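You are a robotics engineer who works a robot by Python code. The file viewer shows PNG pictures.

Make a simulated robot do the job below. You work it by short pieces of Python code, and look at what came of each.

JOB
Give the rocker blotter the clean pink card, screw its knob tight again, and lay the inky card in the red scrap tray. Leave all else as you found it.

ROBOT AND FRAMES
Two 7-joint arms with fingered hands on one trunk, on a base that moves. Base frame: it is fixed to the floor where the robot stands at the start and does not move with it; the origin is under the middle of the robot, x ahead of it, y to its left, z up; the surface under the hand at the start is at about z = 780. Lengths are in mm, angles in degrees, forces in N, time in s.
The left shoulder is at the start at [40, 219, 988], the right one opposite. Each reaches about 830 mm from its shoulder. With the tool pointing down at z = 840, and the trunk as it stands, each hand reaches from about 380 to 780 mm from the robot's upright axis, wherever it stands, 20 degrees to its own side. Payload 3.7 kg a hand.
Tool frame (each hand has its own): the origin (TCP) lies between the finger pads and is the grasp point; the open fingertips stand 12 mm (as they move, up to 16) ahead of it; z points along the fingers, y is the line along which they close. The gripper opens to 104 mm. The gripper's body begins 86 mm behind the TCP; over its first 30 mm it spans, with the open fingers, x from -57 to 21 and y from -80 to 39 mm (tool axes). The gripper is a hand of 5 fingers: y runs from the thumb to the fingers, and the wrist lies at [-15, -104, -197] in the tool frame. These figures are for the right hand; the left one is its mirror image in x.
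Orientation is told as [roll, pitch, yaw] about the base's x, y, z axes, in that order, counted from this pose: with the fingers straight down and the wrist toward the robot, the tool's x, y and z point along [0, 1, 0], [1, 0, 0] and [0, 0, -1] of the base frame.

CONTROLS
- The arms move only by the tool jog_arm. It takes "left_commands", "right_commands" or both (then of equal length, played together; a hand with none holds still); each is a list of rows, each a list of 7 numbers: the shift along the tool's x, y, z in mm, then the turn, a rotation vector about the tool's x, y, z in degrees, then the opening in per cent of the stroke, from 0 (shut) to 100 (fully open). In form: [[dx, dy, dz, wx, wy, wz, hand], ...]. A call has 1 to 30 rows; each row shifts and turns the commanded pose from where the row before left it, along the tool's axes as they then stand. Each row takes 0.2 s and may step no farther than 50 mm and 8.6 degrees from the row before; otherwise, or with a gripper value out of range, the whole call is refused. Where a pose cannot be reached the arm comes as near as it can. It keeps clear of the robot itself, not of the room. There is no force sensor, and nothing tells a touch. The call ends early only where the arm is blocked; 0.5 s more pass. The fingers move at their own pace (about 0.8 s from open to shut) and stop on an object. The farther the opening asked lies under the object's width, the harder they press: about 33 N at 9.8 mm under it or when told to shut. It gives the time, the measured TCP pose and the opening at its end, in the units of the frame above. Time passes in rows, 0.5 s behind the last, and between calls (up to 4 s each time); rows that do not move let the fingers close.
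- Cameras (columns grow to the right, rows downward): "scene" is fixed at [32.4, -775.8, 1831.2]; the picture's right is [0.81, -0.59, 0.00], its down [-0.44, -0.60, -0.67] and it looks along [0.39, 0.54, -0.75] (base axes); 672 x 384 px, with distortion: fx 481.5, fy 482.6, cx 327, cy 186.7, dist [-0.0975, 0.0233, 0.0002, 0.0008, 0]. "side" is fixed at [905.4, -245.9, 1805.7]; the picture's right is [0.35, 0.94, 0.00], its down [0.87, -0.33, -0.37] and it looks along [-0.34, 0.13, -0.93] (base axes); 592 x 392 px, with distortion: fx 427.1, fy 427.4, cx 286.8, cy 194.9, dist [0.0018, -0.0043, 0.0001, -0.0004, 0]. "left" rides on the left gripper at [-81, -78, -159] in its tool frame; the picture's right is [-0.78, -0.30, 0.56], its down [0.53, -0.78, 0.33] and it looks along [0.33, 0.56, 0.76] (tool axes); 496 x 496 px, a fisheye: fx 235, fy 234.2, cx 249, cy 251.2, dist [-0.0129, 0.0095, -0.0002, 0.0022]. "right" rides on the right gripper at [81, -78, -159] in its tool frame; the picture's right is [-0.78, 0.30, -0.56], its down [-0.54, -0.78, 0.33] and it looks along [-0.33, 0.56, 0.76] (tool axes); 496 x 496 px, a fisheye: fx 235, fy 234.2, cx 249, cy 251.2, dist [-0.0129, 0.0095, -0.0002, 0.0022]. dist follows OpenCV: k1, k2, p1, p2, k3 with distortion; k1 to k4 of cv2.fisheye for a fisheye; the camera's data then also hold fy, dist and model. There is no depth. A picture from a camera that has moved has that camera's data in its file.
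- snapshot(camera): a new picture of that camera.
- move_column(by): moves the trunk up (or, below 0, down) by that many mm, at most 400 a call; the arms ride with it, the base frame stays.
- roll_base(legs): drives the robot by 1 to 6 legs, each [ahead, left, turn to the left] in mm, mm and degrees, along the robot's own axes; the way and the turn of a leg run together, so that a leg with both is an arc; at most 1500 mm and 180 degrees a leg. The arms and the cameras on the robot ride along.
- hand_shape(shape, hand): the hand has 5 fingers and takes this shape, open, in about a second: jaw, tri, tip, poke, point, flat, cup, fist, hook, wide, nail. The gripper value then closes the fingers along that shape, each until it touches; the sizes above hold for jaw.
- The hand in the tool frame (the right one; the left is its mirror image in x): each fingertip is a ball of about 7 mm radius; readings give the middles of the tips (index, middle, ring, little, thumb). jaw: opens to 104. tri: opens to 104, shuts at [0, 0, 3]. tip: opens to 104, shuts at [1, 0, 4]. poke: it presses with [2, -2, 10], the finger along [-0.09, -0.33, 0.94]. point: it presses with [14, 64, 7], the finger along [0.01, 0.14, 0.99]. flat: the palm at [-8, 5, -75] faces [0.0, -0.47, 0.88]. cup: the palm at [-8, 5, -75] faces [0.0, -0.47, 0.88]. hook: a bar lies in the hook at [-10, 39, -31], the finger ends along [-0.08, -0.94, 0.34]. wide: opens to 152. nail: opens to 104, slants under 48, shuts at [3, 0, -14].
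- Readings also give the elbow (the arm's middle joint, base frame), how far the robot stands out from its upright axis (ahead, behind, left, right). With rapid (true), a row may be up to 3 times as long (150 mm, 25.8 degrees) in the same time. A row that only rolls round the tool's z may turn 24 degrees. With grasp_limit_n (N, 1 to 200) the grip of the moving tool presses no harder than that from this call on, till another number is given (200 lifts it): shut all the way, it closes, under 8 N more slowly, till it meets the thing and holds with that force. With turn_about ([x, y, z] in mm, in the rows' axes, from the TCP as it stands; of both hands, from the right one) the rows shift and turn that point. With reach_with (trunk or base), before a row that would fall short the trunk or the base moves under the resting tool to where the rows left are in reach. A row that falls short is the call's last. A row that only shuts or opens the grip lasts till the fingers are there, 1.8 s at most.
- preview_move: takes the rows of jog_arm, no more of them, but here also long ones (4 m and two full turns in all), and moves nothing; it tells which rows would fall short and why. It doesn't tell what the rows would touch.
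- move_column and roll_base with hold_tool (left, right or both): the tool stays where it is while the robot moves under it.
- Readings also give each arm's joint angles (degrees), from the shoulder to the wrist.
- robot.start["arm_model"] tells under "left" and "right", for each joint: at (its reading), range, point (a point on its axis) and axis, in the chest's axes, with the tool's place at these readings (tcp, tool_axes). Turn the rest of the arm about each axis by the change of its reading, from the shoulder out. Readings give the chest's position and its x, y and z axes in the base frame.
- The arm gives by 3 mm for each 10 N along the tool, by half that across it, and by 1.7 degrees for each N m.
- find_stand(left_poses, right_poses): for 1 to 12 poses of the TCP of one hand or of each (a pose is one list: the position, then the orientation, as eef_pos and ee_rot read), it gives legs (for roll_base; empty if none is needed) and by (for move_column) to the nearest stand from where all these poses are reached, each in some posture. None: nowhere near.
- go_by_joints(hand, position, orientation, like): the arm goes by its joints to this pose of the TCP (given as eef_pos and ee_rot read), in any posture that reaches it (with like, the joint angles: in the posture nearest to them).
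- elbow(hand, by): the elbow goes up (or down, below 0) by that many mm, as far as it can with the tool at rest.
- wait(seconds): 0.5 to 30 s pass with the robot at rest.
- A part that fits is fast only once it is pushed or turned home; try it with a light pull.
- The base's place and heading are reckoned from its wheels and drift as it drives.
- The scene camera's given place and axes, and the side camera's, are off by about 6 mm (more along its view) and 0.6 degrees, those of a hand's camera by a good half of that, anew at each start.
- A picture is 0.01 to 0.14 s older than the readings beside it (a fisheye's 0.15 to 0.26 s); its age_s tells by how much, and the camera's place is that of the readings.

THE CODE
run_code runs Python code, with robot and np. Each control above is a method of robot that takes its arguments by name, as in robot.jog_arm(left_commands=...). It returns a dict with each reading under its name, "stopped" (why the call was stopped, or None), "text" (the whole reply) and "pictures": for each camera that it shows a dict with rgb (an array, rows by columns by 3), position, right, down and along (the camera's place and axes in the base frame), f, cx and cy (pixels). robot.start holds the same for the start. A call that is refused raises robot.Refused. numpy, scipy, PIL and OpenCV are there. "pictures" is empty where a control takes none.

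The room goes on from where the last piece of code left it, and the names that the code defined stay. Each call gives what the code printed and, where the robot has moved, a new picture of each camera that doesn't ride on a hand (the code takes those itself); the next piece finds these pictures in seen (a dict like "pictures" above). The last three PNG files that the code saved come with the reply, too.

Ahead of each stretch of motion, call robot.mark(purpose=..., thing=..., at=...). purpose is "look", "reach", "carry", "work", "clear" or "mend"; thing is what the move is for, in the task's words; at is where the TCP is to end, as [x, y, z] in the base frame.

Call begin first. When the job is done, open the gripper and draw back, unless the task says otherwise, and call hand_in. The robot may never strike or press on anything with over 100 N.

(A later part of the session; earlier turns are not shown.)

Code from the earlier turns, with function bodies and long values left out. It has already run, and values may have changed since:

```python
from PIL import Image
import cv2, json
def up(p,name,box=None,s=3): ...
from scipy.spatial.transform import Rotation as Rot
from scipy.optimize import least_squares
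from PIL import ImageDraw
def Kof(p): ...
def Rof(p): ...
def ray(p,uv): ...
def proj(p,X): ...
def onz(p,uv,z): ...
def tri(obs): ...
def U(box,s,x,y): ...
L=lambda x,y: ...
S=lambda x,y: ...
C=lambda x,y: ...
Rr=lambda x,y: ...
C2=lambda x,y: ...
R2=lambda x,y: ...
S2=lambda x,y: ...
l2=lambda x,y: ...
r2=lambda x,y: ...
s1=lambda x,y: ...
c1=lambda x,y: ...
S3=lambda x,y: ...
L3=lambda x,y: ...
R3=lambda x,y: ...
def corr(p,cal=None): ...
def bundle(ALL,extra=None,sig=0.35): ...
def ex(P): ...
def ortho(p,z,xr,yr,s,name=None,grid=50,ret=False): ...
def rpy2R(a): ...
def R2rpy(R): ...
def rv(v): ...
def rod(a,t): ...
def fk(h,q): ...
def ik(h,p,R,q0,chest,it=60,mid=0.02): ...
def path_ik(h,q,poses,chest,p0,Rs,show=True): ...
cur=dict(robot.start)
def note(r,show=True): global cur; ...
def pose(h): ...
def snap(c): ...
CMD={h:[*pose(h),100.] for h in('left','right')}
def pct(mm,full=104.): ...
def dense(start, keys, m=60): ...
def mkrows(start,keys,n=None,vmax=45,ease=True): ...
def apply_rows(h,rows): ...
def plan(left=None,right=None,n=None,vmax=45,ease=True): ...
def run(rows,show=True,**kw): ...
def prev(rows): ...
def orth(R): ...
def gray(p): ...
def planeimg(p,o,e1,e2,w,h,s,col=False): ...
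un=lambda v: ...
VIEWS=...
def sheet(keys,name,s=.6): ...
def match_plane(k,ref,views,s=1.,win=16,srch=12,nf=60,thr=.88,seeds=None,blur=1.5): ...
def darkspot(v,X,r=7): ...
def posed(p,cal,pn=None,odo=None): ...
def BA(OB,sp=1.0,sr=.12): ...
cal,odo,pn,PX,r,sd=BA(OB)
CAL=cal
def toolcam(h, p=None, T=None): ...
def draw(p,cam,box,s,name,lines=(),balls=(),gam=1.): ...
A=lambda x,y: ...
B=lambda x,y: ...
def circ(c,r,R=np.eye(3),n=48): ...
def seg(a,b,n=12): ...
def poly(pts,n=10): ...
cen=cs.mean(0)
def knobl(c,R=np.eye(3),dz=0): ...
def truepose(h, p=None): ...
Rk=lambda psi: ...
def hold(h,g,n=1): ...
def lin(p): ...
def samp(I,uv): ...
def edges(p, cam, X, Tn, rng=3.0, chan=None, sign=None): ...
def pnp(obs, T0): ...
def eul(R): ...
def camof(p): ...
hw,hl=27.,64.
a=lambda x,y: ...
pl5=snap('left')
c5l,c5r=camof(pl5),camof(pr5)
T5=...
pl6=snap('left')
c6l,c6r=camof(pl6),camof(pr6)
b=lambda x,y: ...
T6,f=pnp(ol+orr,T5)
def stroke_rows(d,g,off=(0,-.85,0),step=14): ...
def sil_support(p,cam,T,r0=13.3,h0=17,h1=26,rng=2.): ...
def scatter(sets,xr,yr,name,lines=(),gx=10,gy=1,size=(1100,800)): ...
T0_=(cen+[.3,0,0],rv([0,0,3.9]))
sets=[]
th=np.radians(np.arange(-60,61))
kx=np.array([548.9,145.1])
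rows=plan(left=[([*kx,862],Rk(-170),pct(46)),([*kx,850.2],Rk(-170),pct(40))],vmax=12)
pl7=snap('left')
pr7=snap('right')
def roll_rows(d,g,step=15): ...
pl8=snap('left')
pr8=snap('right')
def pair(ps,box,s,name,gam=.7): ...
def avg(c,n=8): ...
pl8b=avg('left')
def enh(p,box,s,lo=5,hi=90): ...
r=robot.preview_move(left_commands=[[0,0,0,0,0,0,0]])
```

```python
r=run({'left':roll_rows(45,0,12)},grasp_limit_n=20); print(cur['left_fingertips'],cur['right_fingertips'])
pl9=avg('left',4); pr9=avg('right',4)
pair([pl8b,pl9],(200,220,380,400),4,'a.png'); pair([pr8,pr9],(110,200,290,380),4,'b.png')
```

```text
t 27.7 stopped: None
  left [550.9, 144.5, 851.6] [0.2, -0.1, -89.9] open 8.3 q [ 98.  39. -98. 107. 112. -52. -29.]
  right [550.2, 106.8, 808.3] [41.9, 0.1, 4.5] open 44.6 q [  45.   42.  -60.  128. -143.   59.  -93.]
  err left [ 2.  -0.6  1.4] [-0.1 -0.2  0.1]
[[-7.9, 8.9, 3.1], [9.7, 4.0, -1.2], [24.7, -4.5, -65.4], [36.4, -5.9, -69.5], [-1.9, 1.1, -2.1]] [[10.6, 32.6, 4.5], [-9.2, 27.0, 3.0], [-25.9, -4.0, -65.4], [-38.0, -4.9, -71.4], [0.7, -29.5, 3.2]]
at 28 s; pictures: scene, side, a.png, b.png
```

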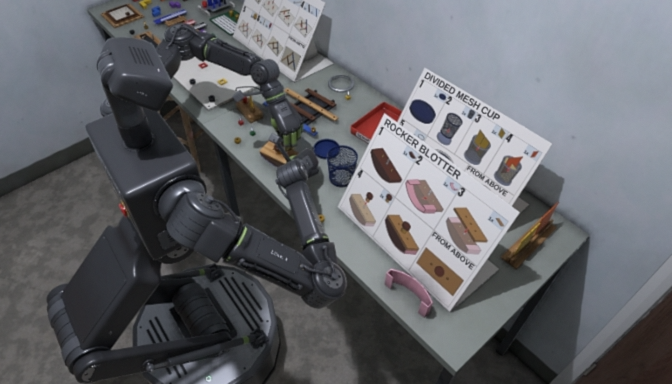

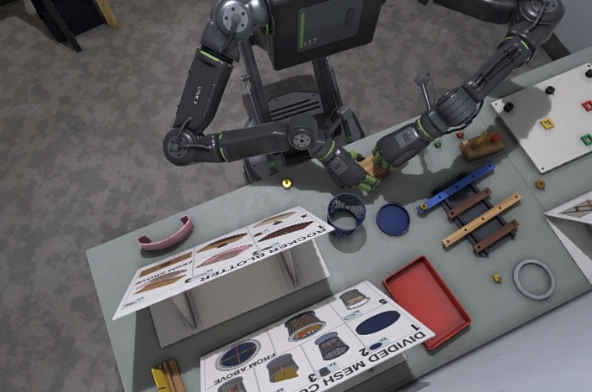

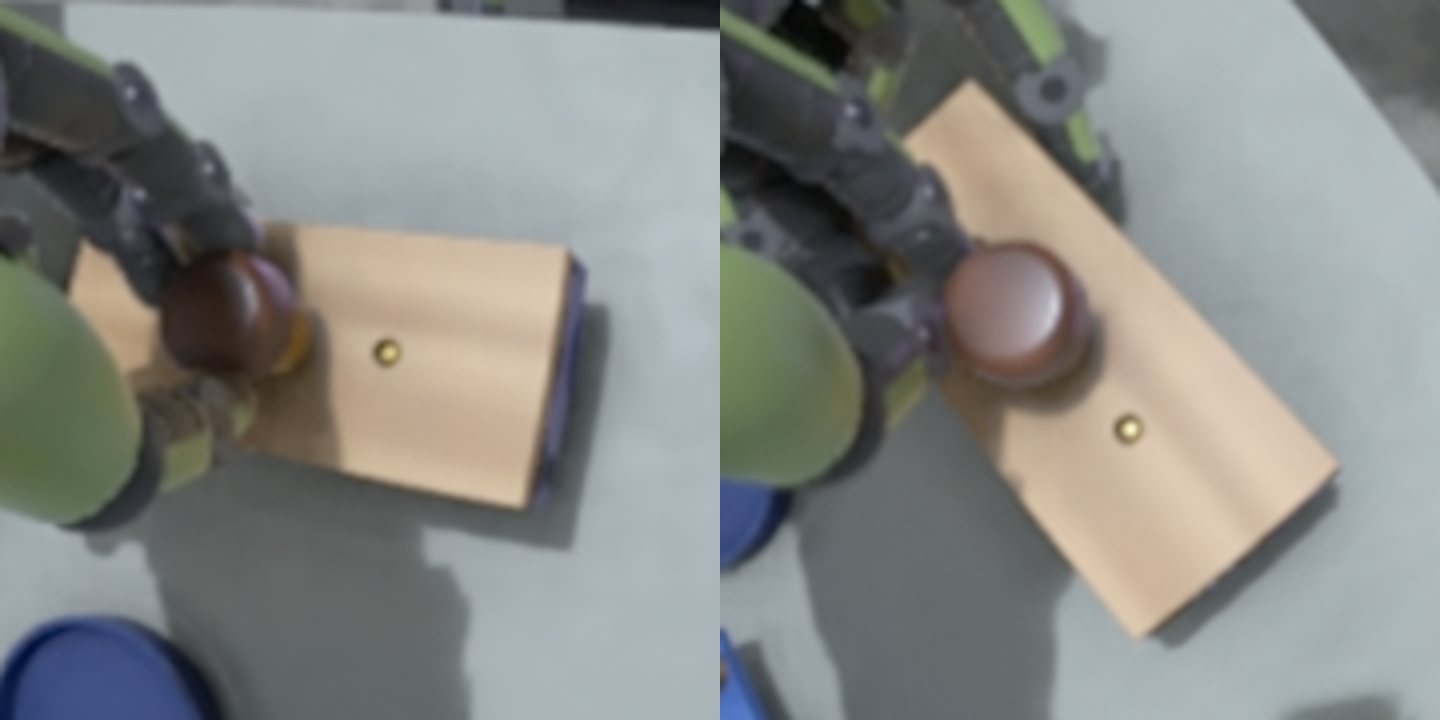

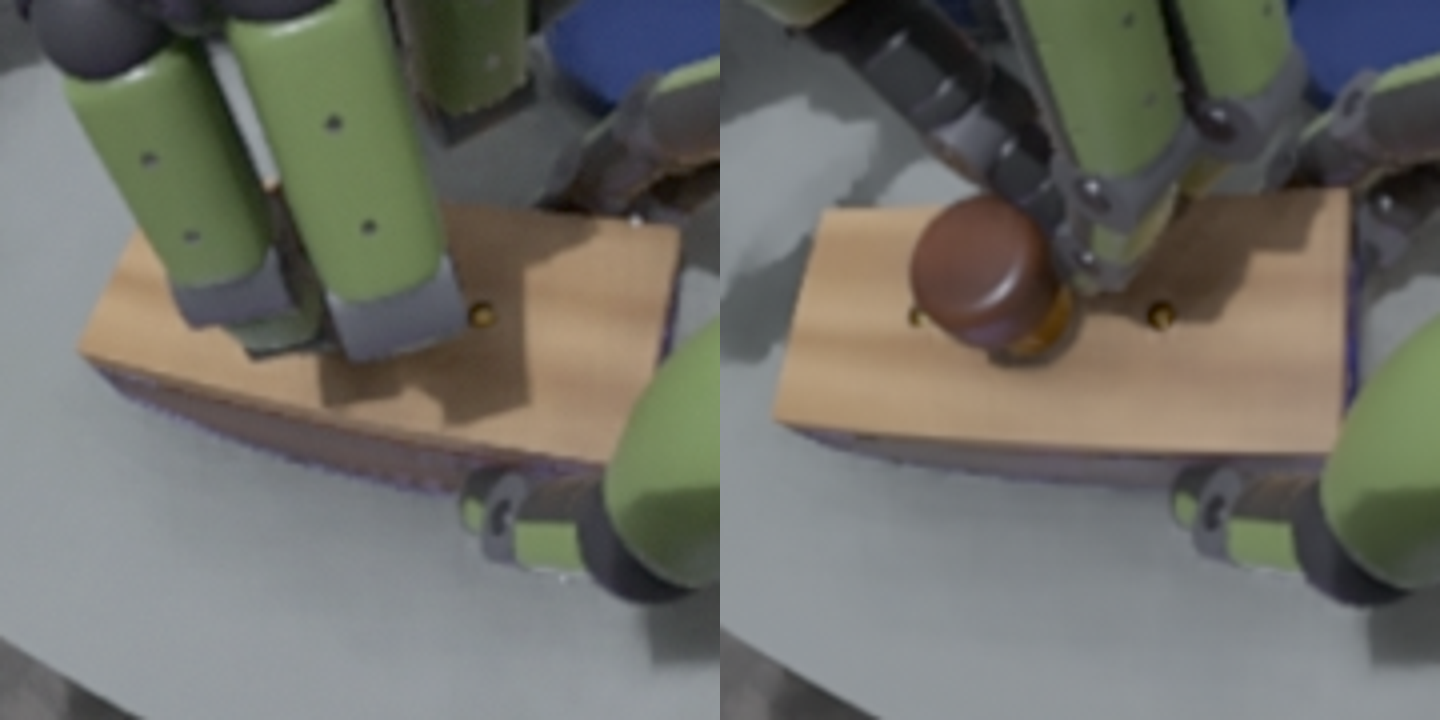

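```python
pl9=avg('left',8); pr9=avg('right',8)
c9l,c9r=camof(pl9),camof(pr9)
a4=lambda x,y:U((200,220),4,x-720,y); b4=lambda x,y:U((110,200),4,x-720,y)
ol=[(c9l,[-hw,hl,0],a4(1339,467)),(c9l,[hw,hl,0],a4(1140,638)),(c9l,[0,28,0],a4(1128,428)),(c9l,[-hw,-hl,0],a4(971,79))]
orr=[(c9r,[hw,-hl,0],b4(1347,188)),(c9r,[hw,hl,0],b4(825,210)),(c9r,[0,-28,0],b4(1160,316)),(c9r,[-hw,hl,0],b4(772,420))]
T9,f=pnp(ol+orr,T6); print(T9[0],eul(T9[1]),f)
def rectpts(hw,hl,z=0,step=2.5,m=3):
    X=[];Tn=[];Out=[]
    for s in(-1,1):
        for y in np.arange(-hl+m,hl-m+.01,step): X.append([s*hw,y,z]);Tn.append([0,1,0]);Out.append([s,0,0])
        for x in np.arange(-hw+m,hw-m+.01,step): X.append([x,s*hl,z]);Tn.append([1,0,0]);Out.append([0,s,0])
    return np.array(X,float),np.array(Tn,float),np.array(Out,float)
def plate_obs(p,cam,T,hw,hl,rng=2.):
    X,Tn,O=rectpts(hw,hl); t,R=T; W=X@R.T+t
    e,n,g=edges(p,cam,W,Tn@R.T,rng,chan=[1,0,-.6])
    o=proj(cam,W+O@R.T)-proj(cam,W); n=n*np.sign((n*o).sum(1))[:,None]
    I=lin(p); ci=samp(I,e-2*n); co=samp(I,e+2*n)
    ok=(g>.02)&(ci[:,0]>ci[:,1]*1.08)&(ci[:,1]>ci[:,2]*1.12)&(ci[:,0]>.2)&((ci-co)@[1,0,-.6]>.05)
    return np.where(ok)[0],e[ok],n[ok]
def fit_plate(views,T,dims=None,free=False,it=3):
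    hw_,hl_=dims or (hw,hl)
    for k in range(it):
        obs=[(cam,*plate_obs(p,cam,T,hw_,hl_,2.5 if k==0 else 1.5)) for p,cam in views]; X0=rectpts(hw_,hl_)[0]; O=rectpts(hw_,hl_)[2]
        def f(x):
            R=rv(x[3:6])@T[1]; t=T[0]+x[:3]; X=X0+(O*[x[6],x[7],0] if free else 0)
            return np.concatenate([((proj(cam,X[i]@R.T+t)-e)*n).sum(1) for cam,i,e,n in obs]+[x[:6]*.02])
        r=least_squares(f,np.zeros(8 if free else 6),loss='cauchy',f_scale=.25); x=r.x
        T=(T[0]+x[:3],rv(x[3:6])@T[1])
        if free: hw_+=x[6];hl_+=x[7]
    return T,(hw_,hl_),np.median(np.abs(r.fun)),len(r.fun)
res=fit_plate([(pl9,c9l),(pr9,c9r)],T9,free=True); print(res[0][0],eul(res[0][1]),res[1:]); T9=res[0]
sets=[]; 
for p,c in[(pl9,c9l),(pr9,c9r)]:
    rs=fit_plate([(p,c)],T9,res[1]); print(rs[0][0],eul(rs[0][1]),rs[2:]); sets.append(sil_support(p,c,rs[0])[:,:2])
for v in['r2','l1','l2']:
    cam=posed(VIEWS[v],CAL,pn[v],odo); rs=fit_plate([(VIEWS[v],cam)],T0_,res[1]); print(v,rs[0][0],eul(rs[0][1]),rs[2:]); sets.append(sil_support(VIEWS[v],cam,rs[0])[:,:2])
scatter(sets,(-60,60),(8,18),'a.png',[np.c_[np.degrees(th),13.5*np.cos(th)+np.maximum(6*np.sin(th),-4*np.sin(th))]])
kl=lambda T:[circ(T[0]+T[1]@[0,0,z],r,T[1]) for z,r in[(0,9),(17.5,13.3),(27.5,13.3)]]
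draw(pr9,c9r,(140,230,230,310),12,'b.png',lines=kl(T9),gam=.7)
```

```text
[536.2 152.  827.4] [-4.5 -8.4 17.3] [ 0.8 -0.5 -0.5  0.4  0.7  0.2  0.4 -0.   0.3 -0.3  0.4  0.1  0.3 -0.5 -0.1 -0.3]
[536.7 152.2 826.6] [ -3.3 -10.6  17.4] ((np.float64(27.144438574466346), np.float64(64.00074697397982)), np.float64(0.19302711141609374), 211)
[536.7 152.2 827.9] [-5.  -8.  17.2] (np.float64(0.09456779420896835), 111)
[536.  151.9 827.5] [-3.8 -9.  17.6] (np.float64(0.10269779863763169), 115)
r2 [565.5 127.7 823.2] [ 0.3 -1.   4.1] (np.float64(0.09588611570797992), 114)
l1 [565.8 128.4 823.9] [-0.1  0.6  3.8] (np.float64(0.011351804212568668), 144)
l2 [566.4 127.7 824.4] [0.2 2.9 3.8] (np.float64(0.09438839727234699), 104)
at 28 s; pictures: a.png, b.png
```

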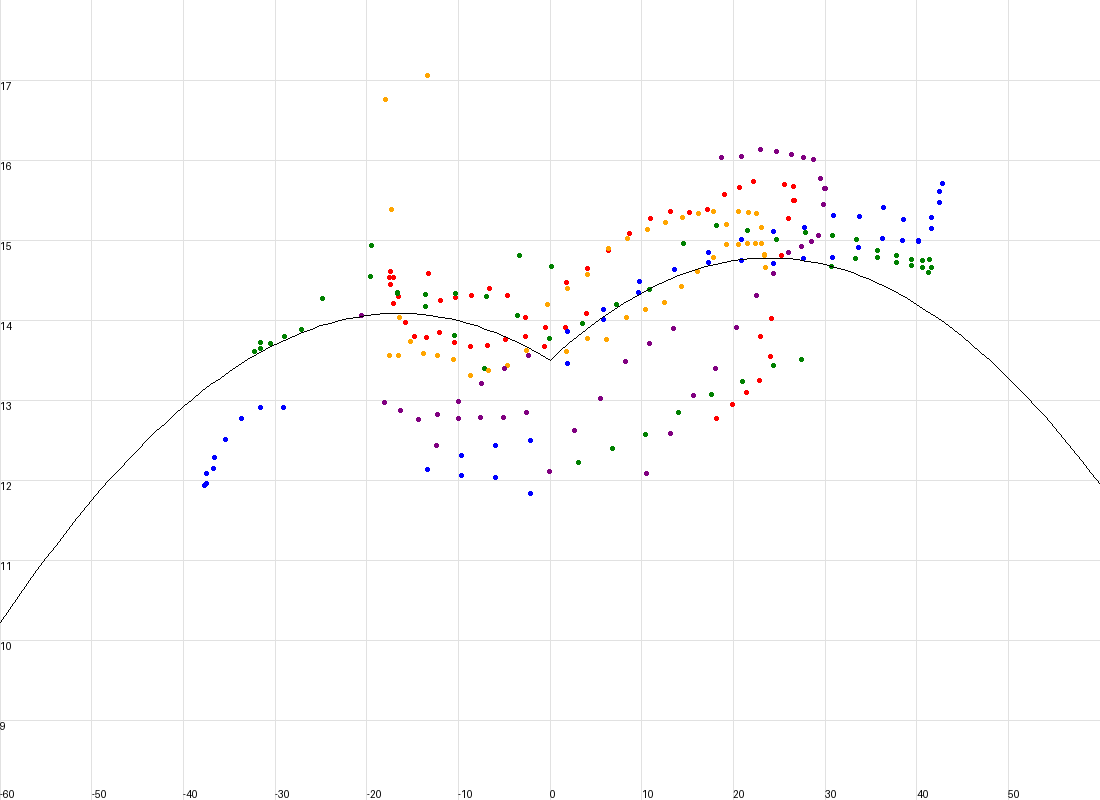

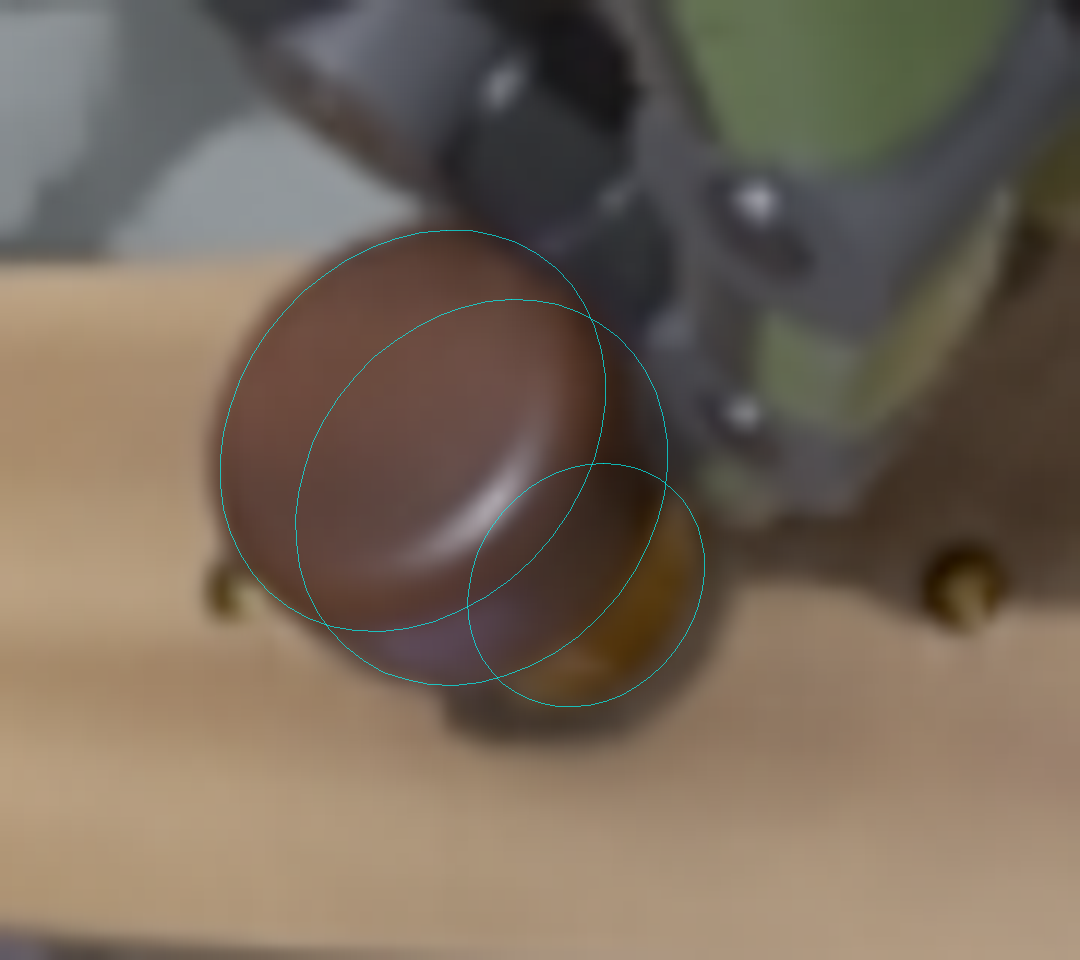

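```python
robot.mark(purpose='mend',thing='blotter knob',at=[541,150,885])
p0=CMD['left'][0]
rows=plan(left=[(p0+[2,0,18],Rk(-92),pct(30)),([543,149,885],Rk(-170),pct(60))])
N=len(rows['left'])
rows['right']=[[0,0,0,0,0,0,g] for g in [0,pct(58),pct(68)]+[pct(78)]*(N-3)]
r=run(rows)
r=note(robot.hand_shape(shape='jaw',hand='left')); CMD['left'][2]=100.
print(cur['left_fingertips'],cur['right_fingertips'])
```

```text
t 30.6 stopped: None
  left [542.7, 149.2, 884.5] [0.1, 0.1, -170.0] open 58.8 q [  94.   16.  -88.   76.  128. -105. -104.]
  right [551.8, 103.5, 807.8] [41.9, 0.0, 4.0] open 77.6 q [  44.   42.  -60.  128. -144.   59.  -93.]
  err left [-0.3  0.2 -0.5] [-0.1 -0.1 -0. ]
  err right [ 1.8 -0.5 -1.2] [-0.1 -0.  -0. ]
t 31.6 stopped: None
  left [542.6, 149.1, 884.3] [0.1, 0.1, -170.0] open 103.9 q [  94.   16.  -88.   76.  128. -105. -104.]
  right [551.9, 103.5, 808.0] [41.9, 0.0, 4.0] open 77.6 q [  45.   42.  -60.  128. -144.   59.  -93.]
[[-6.3, 58.1, 3.3], [11.2, 57.7, 4.1], [27.5, 53.1, 2.1], [43.9, 46.1, -13.9], [0.2, -58.3, 1.7]] [[9.0, 46.4, 4.0], [-9.0, 46.3, 4.5], [-25.3, -6.9, -55.9], [-36.2, -7.7, -62.4], [-0.1, -47.2, 2.6]]
at 32 s; pictures: scene, side
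```

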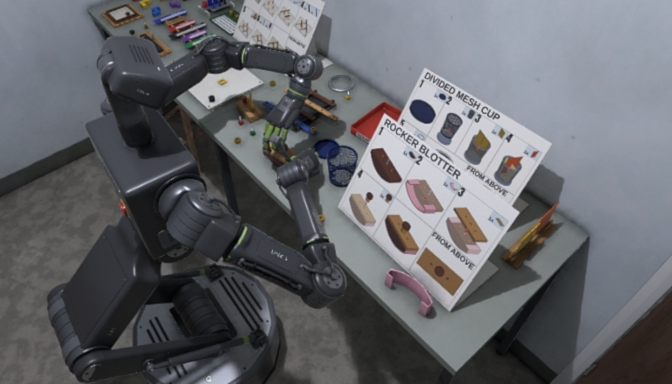

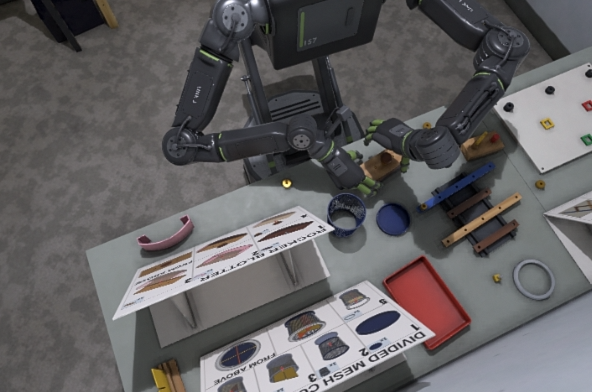

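```python
hw,hl=27.1,64.
pl10=avg('left',4); pr10=avg('right',4); c10l,c10r=camof(pl10),camof(pr10)
Tg=(np.array([541,151,823.5]),rv([0,0,14]))
pl_=lambda T:[poly([T[0]+T[1]@np.array(c) for c in[(-hw,-hl,0),(hw,-hl,0),(hw,hl,0),(-hw,hl,0)]])]
draw(pl10,c10l,(200,220,380,400),6,'a.png',lines=pl_(Tg),gam=.8); draw(pr10,c10r,(110,200,290,380),6,'b.png',lines=pl_(Tg),gam=.8)
```

```text
at 32 s; pictures: a.png, b.png
```

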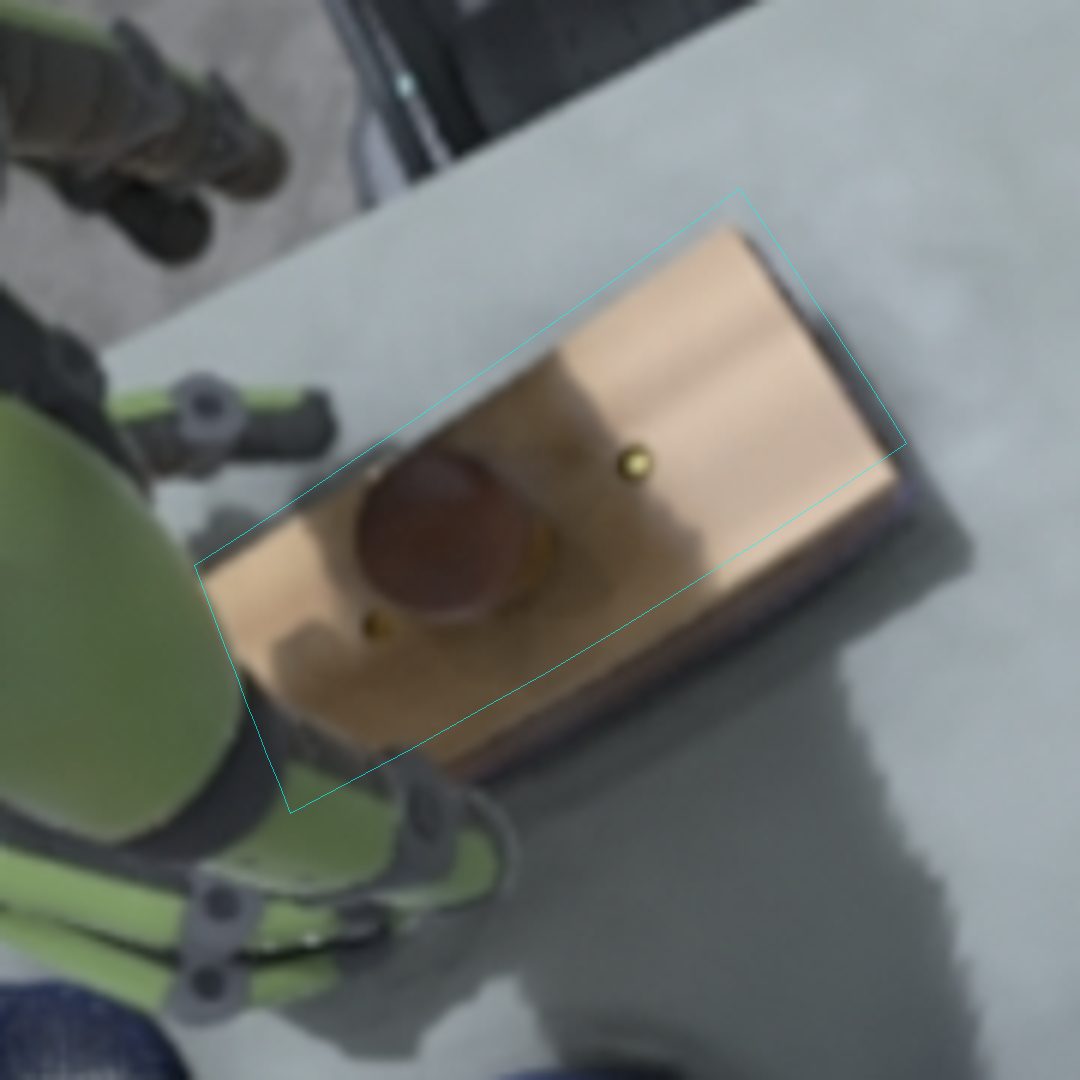

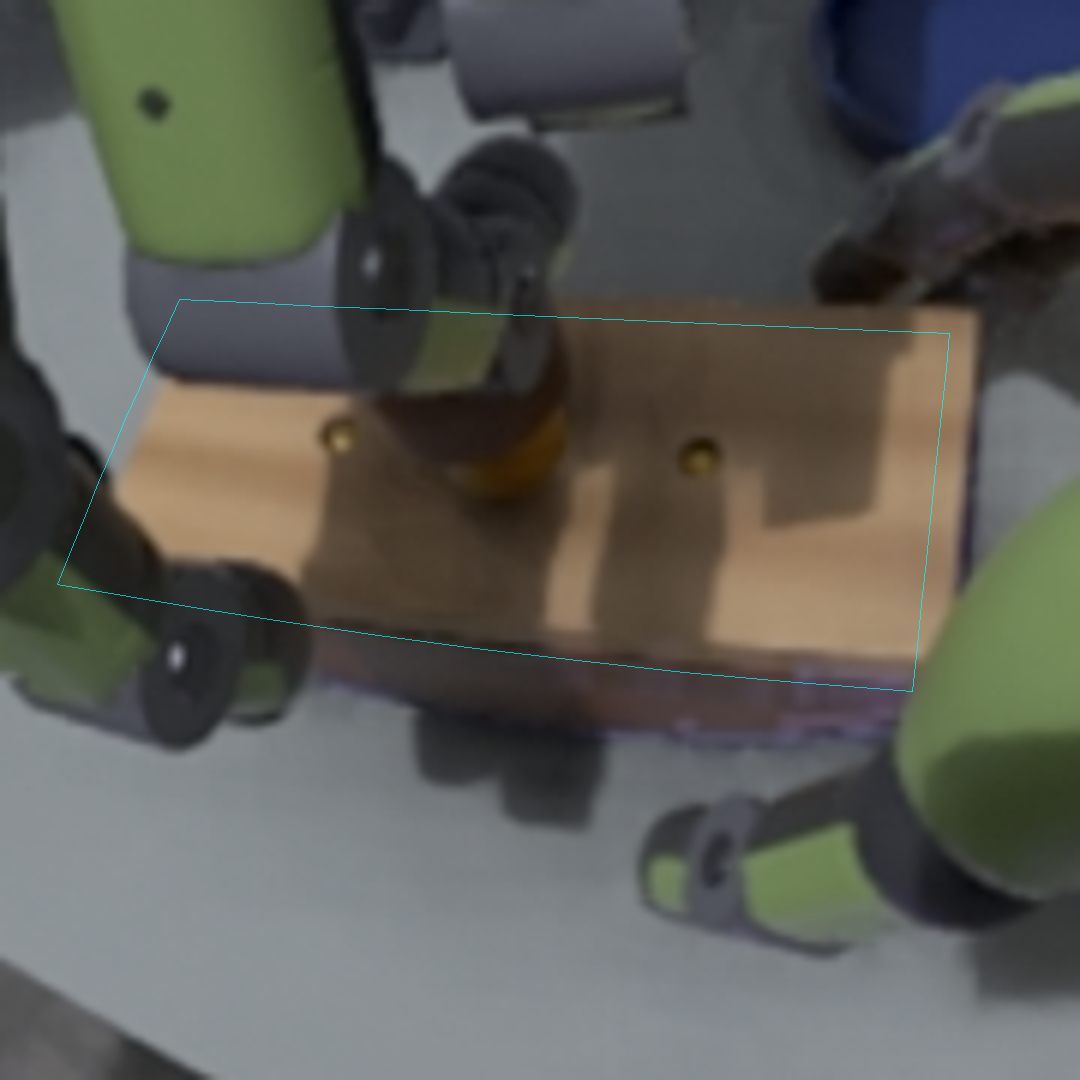

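```python
ol=[(c10l,[-hw,hl,0],a(733,224)),(c10l,[hw,hl,0],a(897,478)),(c10l,[0,28,0],a(635,463)),(c10l,[0,-28,0],a(378,626))]
orr=[(c10r,[hw,-hl,0],b(981,309)),(c10r,[0,-28,0],b(699,457)),(c10r,[0,28,0],b(338,436))]
T10,f=pnp(ol+orr,Tg); print(T10[0],eul(T10[1]),f)
CMD['right'][0]=CMD['right'][0]+[1.3,0,-.8]
Rs=rpy2R([42,0,7]); ps=np.array([T10[0][0]+3.0,T10[0][1]-32,807.])
print(ps,CMD['right'][0])
rows=plan(right=[(ps,Rs,pct(76))],n=2); rows['right']+=hold('right',0)
robot.mark(purpose='mend',thing='rocker blotter (steady it)',at=[float(x) for x in ps])
r=run(rows,grasp_limit_n=26); print(cur['right_fingertips'])
pl11=avg('left',4); pr11=avg('right',4); c11l,c11r=camof(pl11),camof(pr11)
up(pl11,'a.png',(200,220,380,400),6); up(pr11,'b.png',(110,200,290,380),6)
```

```text
[545.7 147.9 823.6] [-0.9 -0.4 14. ] [ 0.  -0.5  0.1  0.   0.3  0.2 -0.2  0.  -0.  -0.2  0.2  0.4  0.1 -0.1]
[548.7 115.9 807. ] [551.3 104.  808.2]
t 34.3 stopped: None
  left [542.6, 149.2, 884.4] [0.1, 0.1, -170.0] open 103.7 q [  94.   16.  -88.   76.  128. -105. -104.]
  right [548.8, 116.2, 806.3] [42.0, 0.1, 7.2] open 44.3 q [  46.   40.  -61.  126. -141.   57.  -96.]
  err right [ 0.1  0.3 -0.7] [-0.   0.1  0.2]
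[[7.8, 30.7, 4.2], [-9.2, 32.0, 4.1], [-25.5, -7.3, -60.7], [-35.9, -7.9, -66.7], [-0.2, -31.0, 3.3]]
at 34 s; pictures: scene, side, a.png, b.png
```

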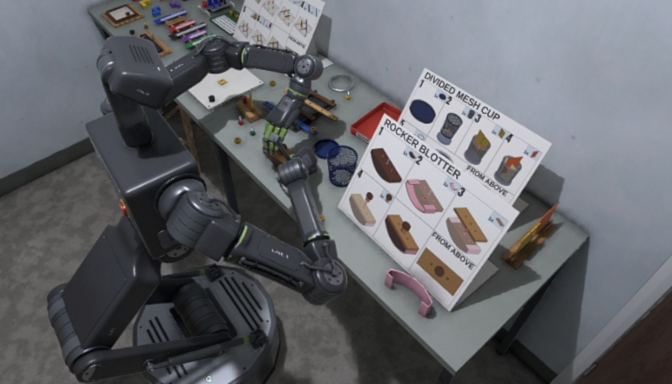

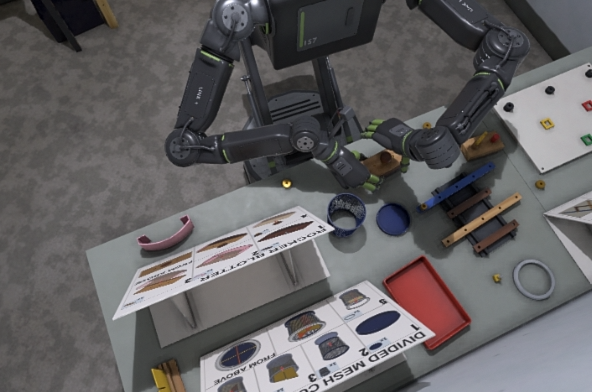

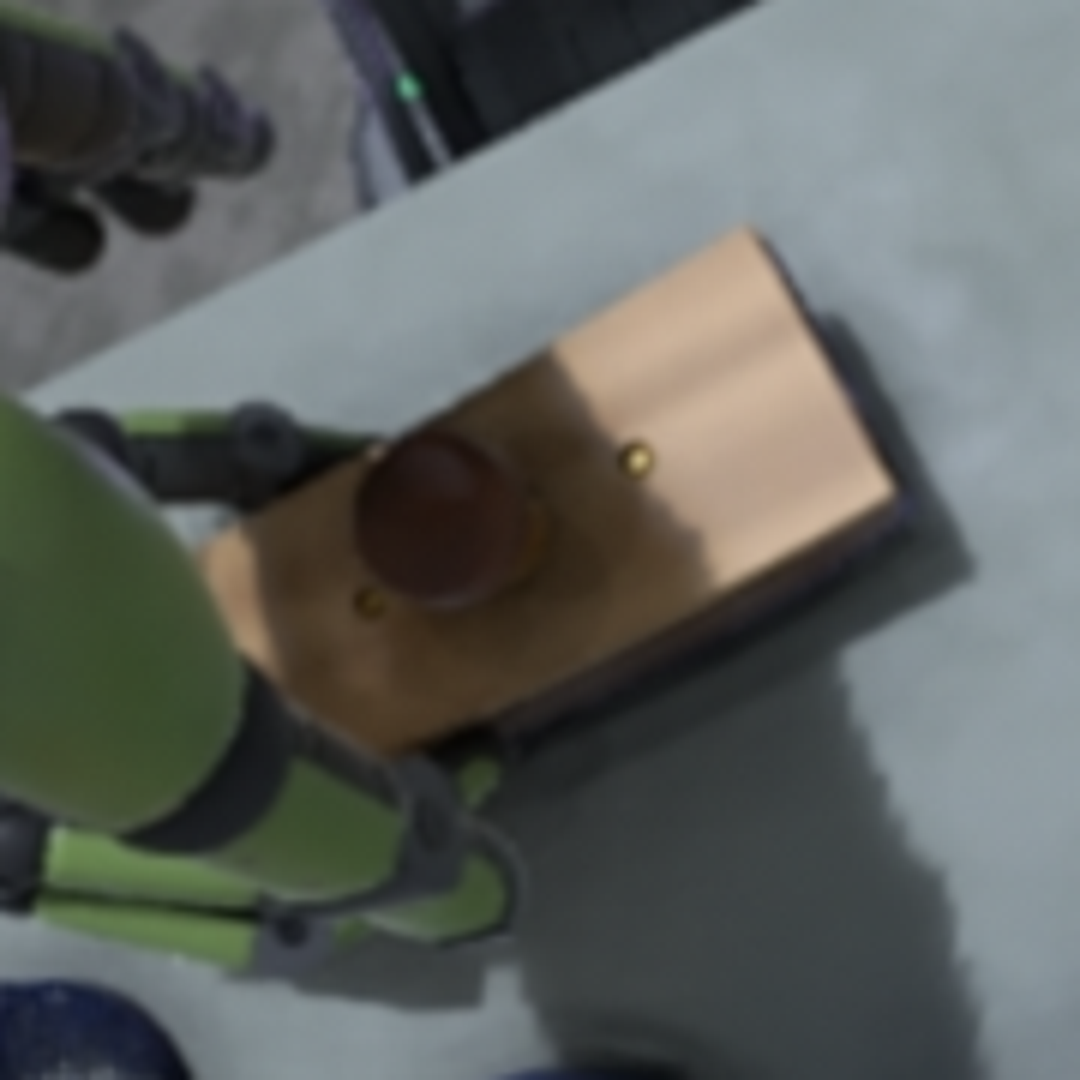

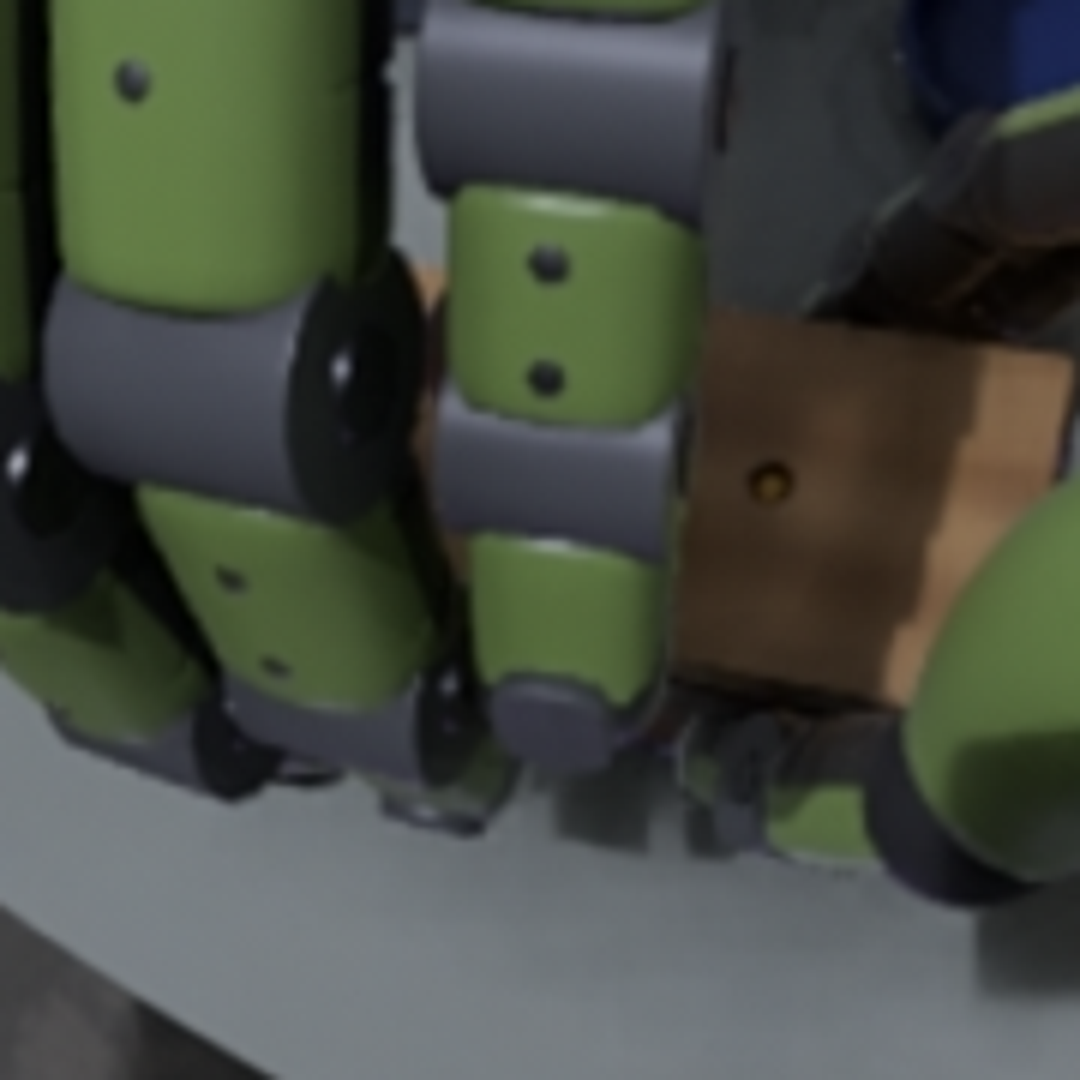

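```python
ol=[(c11l,[-hw,hl,0],a(751,224)),(c11l,[hw,hl,0],a(895,490)),(c11l,[0,28,0],a(636,459)),(c11l,[0,-28,0],a(370,603))]
orr=[(c11r,[hw,-hl,0],b(1073,356)),(c11r,[0,-28,0],b(770,482))]
T11,f=pnp(ol+orr,T10); print(T11[0],eul(T11[1]),f)
kn=T11[0]+T11[1]@[0,0,22.5]; k2=onz(c11l,a(444,519),kn[2]+.5); print(kn,k2,pl11['T'][0],pl10['T'][0],CMD['left'][0])
CMD['left'][0]=(CMD['left'][0]+pl11['T'][0]+pl10['T'][0])/3
kn[:2]=(kn[:2]+k2[:2])/2; OFF=np.array([5.5,0,0])
pk=kn+[0,0,3.6]-Rk(-170)@OFF
rows=plan(left=[(pk+[0,0,17],Rk(-170),pct(60)),(pk,Rk(-170),pct(42))],vmax=12)
rows['left']+=hold('left',0)
robot.mark(purpose='reach',thing='blotter knob',at=[float(x) for x in pk])
r=run(rows,grasp_limit_n=13); print(cur['left_fingertips'])
pl12=avg('left',2); up(pl12,'a.png',(200,220,380,400),6)
```

```text
[543.2 148.6 824.7] [ 0.8 -2.8  9.6] [ 0.2 -0.8  0.1  0.2  0.3 -0.2  0.4 -0.1  1.  -0.3  0.1  0.2]
[542.2 148.1 847.2] [543.9 149.4 847.7] [543.  148.9 884.6] [543.  148.8 884.5] [543. 149. 885.]
t 37.0 stopped: None
  left [542.2, 155.8, 852.3] [0.0, 0.1, -170.0] open 18.4 q [  90.   18.  -88.   78.  125. -103. -105.]
  right [549.1, 116.1, 806.2] [42.0, 0.0, 7.0] open 43.8 q [  46.   40.  -61.  126. -142.   57.  -96.]
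  err left [0.1 1.6 1.5] [ 0.  -0.1 -0. ]
[[-6.3, 11.3, 3.4], [11.1, 17.6, 4.5], [27.9, 9.0, -0.2], [43.2, 10.5, -11.8], [-1.1, -17.6, 2.2]]
at 37 s; pictures: scene, side, a.png
```

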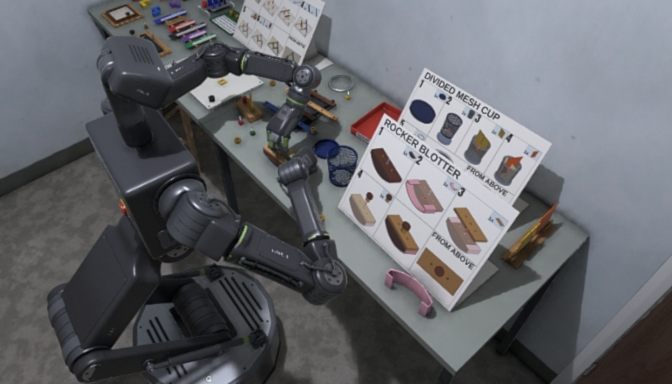

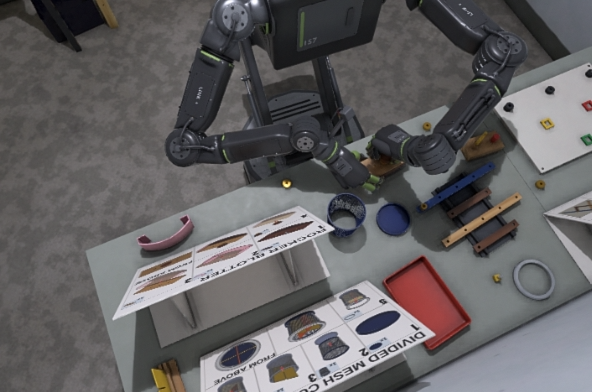

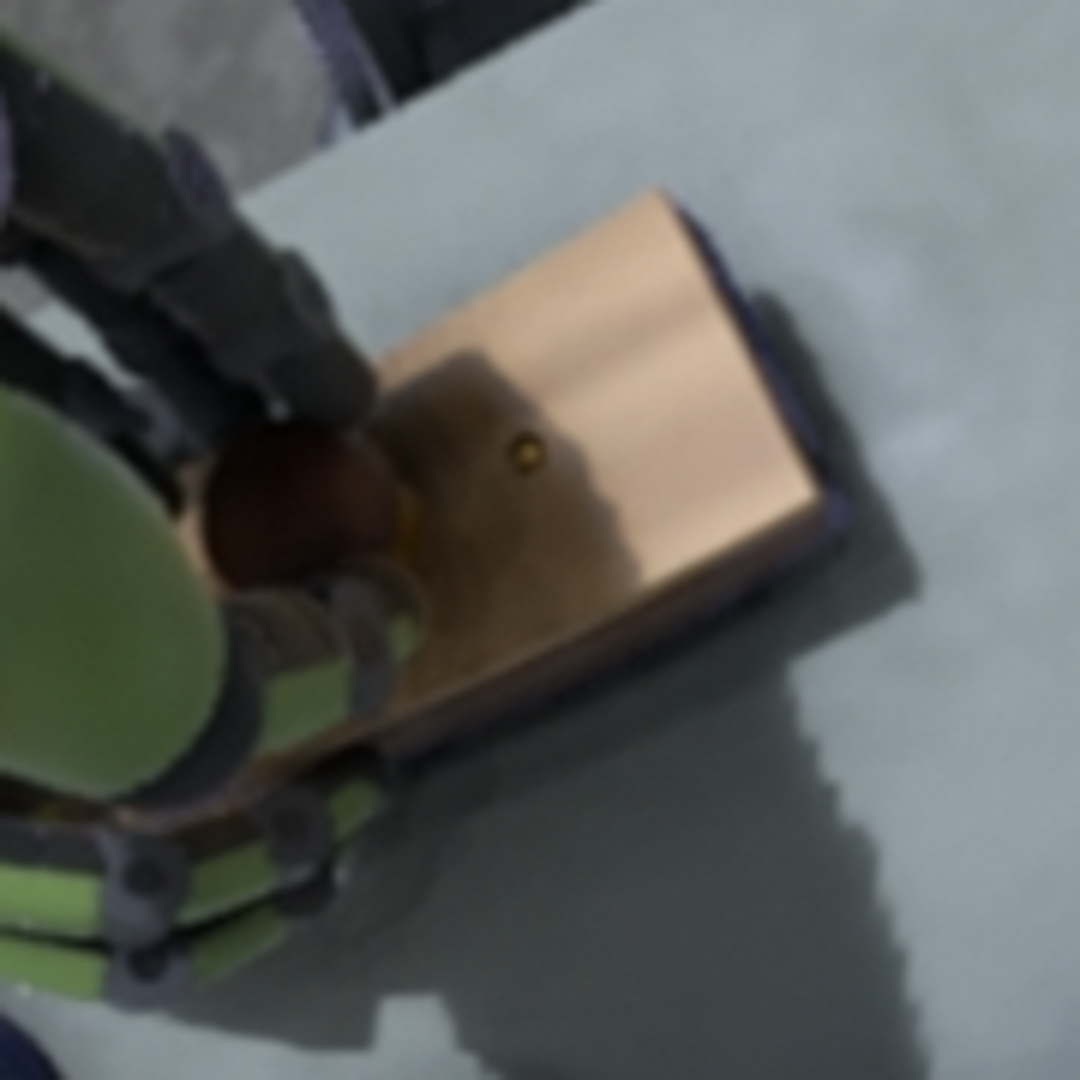

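```python
def turn(h,d,off,g=0,step=8.4,**kw):
    # d>0: counter-clockwise seen from behind the hand (loosening); about the point off in the tool frame
    n=int(np.ceil(abs(d)/step)); off=np.array(off,float); rows=[]
    for i in range(n):
        w=[0,0,-d/n]; rows.append([*map(float,off-rv(w)@off),*map(float,w),float(g)])
    return rows
def status():
    p,R=pose('left'); p2,R2=pose('right')
    print(' t',cur['time_s'],'psi',cur['left_ee_rot'][2],'Lerr',(p-CMD['left'][0]).round(1),np.degrees(Rot.from_matrix(R@CMD['left'][1].T).as_rotvec()).round(1),'Rerr',(p2-CMD['right'][0]).round(1),np.degrees(Rot.from_matrix(R2@CMD['right'][1].T).as_rotvec()).round(1))
    print('    L',[cur['left_fingertips'][i] for i in(0,1,2,4)],'R',[cur['right_fingertips'][i] for i in(0,1,4)])
robot.mark(purpose='work',thing='loosen the blotter knob',at=[543,149,851])
OFF=np.array([6.0,0,0]); seq=[]
for i in range(3):
    run({'left':turn('left',16,OFF)},show=False); status(); seq.append(snap('left'))
    if cur['left_fingertips'][4][0]>8.5: break
pair(seq,(215,240,335,360),4,'a.png')
```

```text
t 37.9 psi -154.1 Lerr [0.  1.5 0.5] [ 0.1 -0.2 -0.1] Rerr [ 0.8 -0.1 -1.5] [-0.   0.3 -0.1]
    L [[-5.9, 7.7, 2.4], [11.3, 18.3, 4.2], [27.9, 9.0, -0.2], [-0.4, -13.7, 1.9]] R [[7.8, 30.7, 4.2], [-10.8, 32.3, 4.3], [-1.2, -31.6, 3.0]]
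 t 38.9 psi -138.1 Lerr [-1.2  0.4  1.9] [ 0.1  0.1 -0.1] Rerr [ 1.3 -0.7 -0.8] [-0.1  0.3 -0.1]
    L [[-6.2, 4.3, 1.8], [9.9, 14.6, 3.6], [28.0, 8.4, 0.0], [-2.9, -10.0, 0.9]] R [[8.1, 32.1, 4.4], [-10.8, 32.3, 4.3], [0.5, -30.4, 3.3]]
 t 40.0 psi -122.1 Lerr [-2.8 -0.4  0. ] [-0.   0.1 -0.1] Rerr [ 3.1  0.2 -0.7] [-0.   0.4 -0.4]
    L [[-6.2, 4.3, 1.8], [9.8, 12.0, 3.4], [28.1, 7.6, -0.1], [-4.5, -6.2, 0.1]] R [[7.9, 33.8, 3.9], [-9.7, 33.3, 3.7], [2.3, -30.0, 3.7]]
at 40 s; pictures: scene, side, a.png
```

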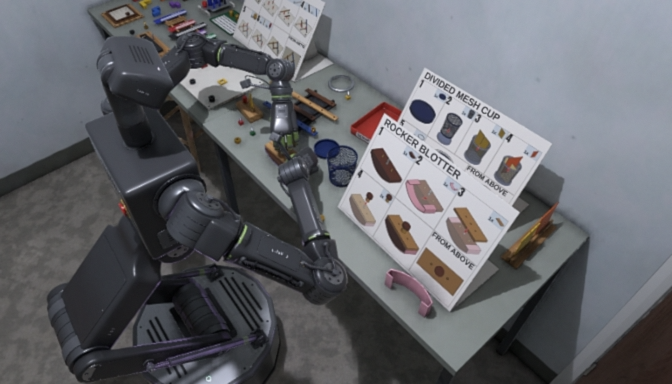

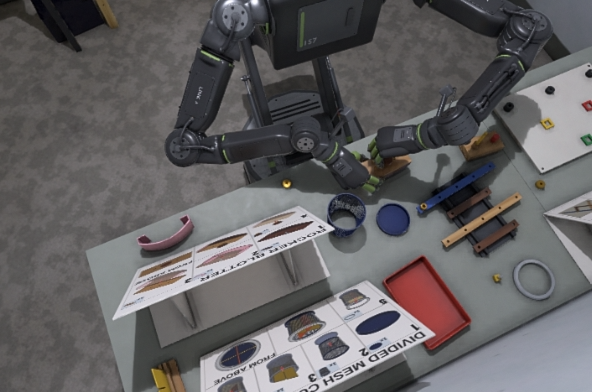

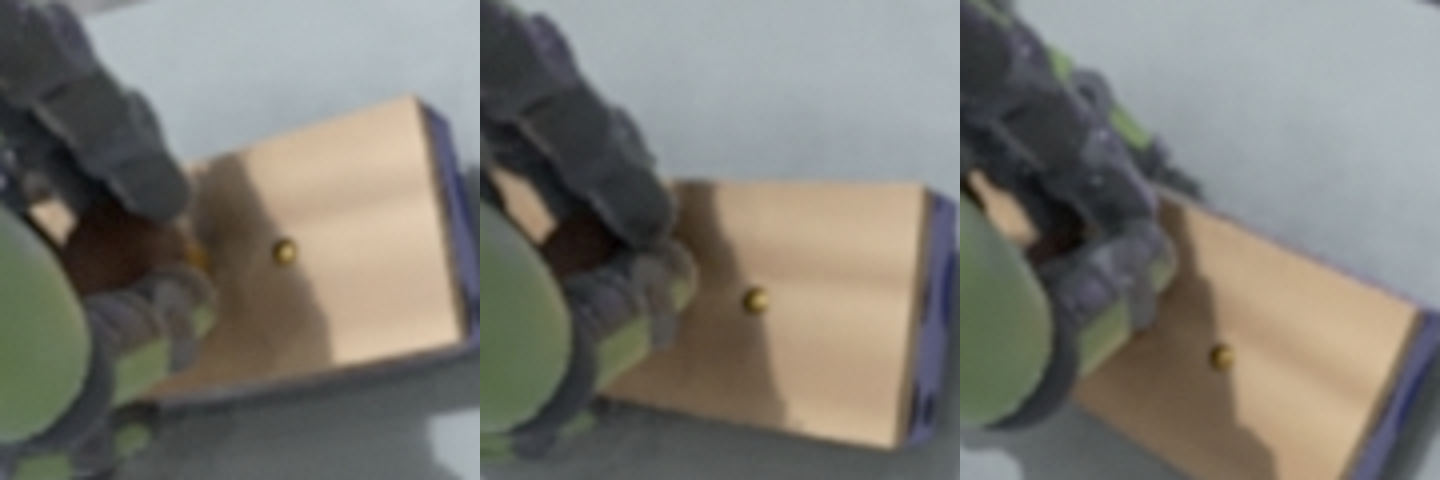

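```python
robot.mark(purpose='mend',thing='blotter knob',at=[543,151,868])
p0=CMD['left'][0]
rows={'left':hold('left',pct(36))}
rows['left']+=mkrows([p0,CMD['left'][1],pct(36)],[(p0+[0,0,16],Rk(-135),pct(48)),([543,151,868],Rk(-170),pct(50))])
N=len(rows['left']); rows['right']=hold('right',pct(44),3)+hold('right',pct(60),N-3)
r=run(rows,grasp_limit_n=200)
```

```text
t 42.7 stopped: None
  left [543.4, 150.5, 869.1] [-0.2, 0.0, -169.8] open 49.8 q [  93.   17.  -89.   76.  128. -104. -104.]
  right [548.0, 115.4, 807.1] [42.1, 0.1, 7.1] open 60.7 q [  47.   40.  -61.  127. -141.   58.  -95.]
  err left [ 0.4 -0.5  1.1] [0.2 0.  0.2]
  err right [-0.7 -0.5  0.1] [0.1 0.1 0.1]
at 43 s; pictures: scene, side
```

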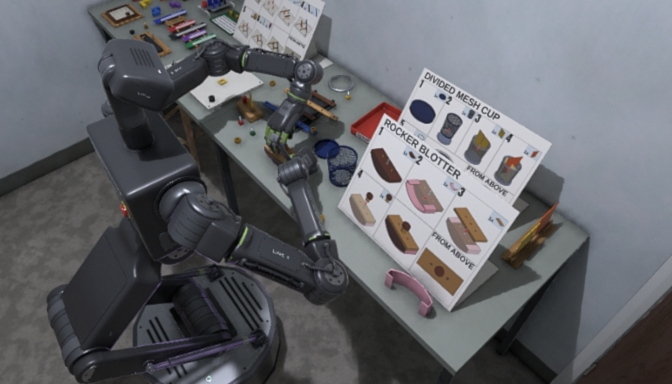

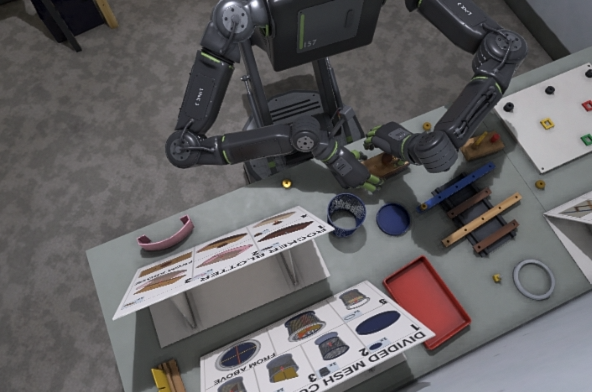

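```python
r=run({'right':hold('right',pct(43),2)}); status()
pl13=avg('left',4); pr13=avg('right',4); c13l,c13r=camof(pl13),camof(pr13)
draw(pl13,c13l,(200,220,380,400),6,'a.png',lines=pl_(T11),gam=.8); draw(pr13,c13r,(110,200,290,380),6,'b.png',lines=pl_(T11),gam=.8)
```

```text
t 43.8 stopped: None
  left [543.3, 150.5, 869.0] [-0.1, 0.0, -169.7] open 49.8 q [  93.   17.  -89.   76.  128. -104. -104.]
  right [547.8, 115.7, 806.7] [42.1, 0.1, 7.1] open 44.1 q [  47.   40.  -61.  127. -141.   58.  -95.]
  err right [-0.9 -0.2 -0.3] [0.1 0.1 0.1]
 t 43.8 psi -169.7 Lerr [ 0.3 -0.5  1. ] [0.1 0.  0.3] Rerr [-0.9 -0.2 -0.3] [0.1 0.1 0.1]
    L [[-5.6, 31.9, 3.9], [11.1, 31.7, 4.6], [28.5, 32.4, 0.4], [-0.3, -32.6, 3.0]] R [[8.9, 31.7, 3.8], [-9.1, 31.6, 4.1], [-0.7, -31.4, 2.6]]
at 44 s; pictures: scene, side, a.png, b.png
```

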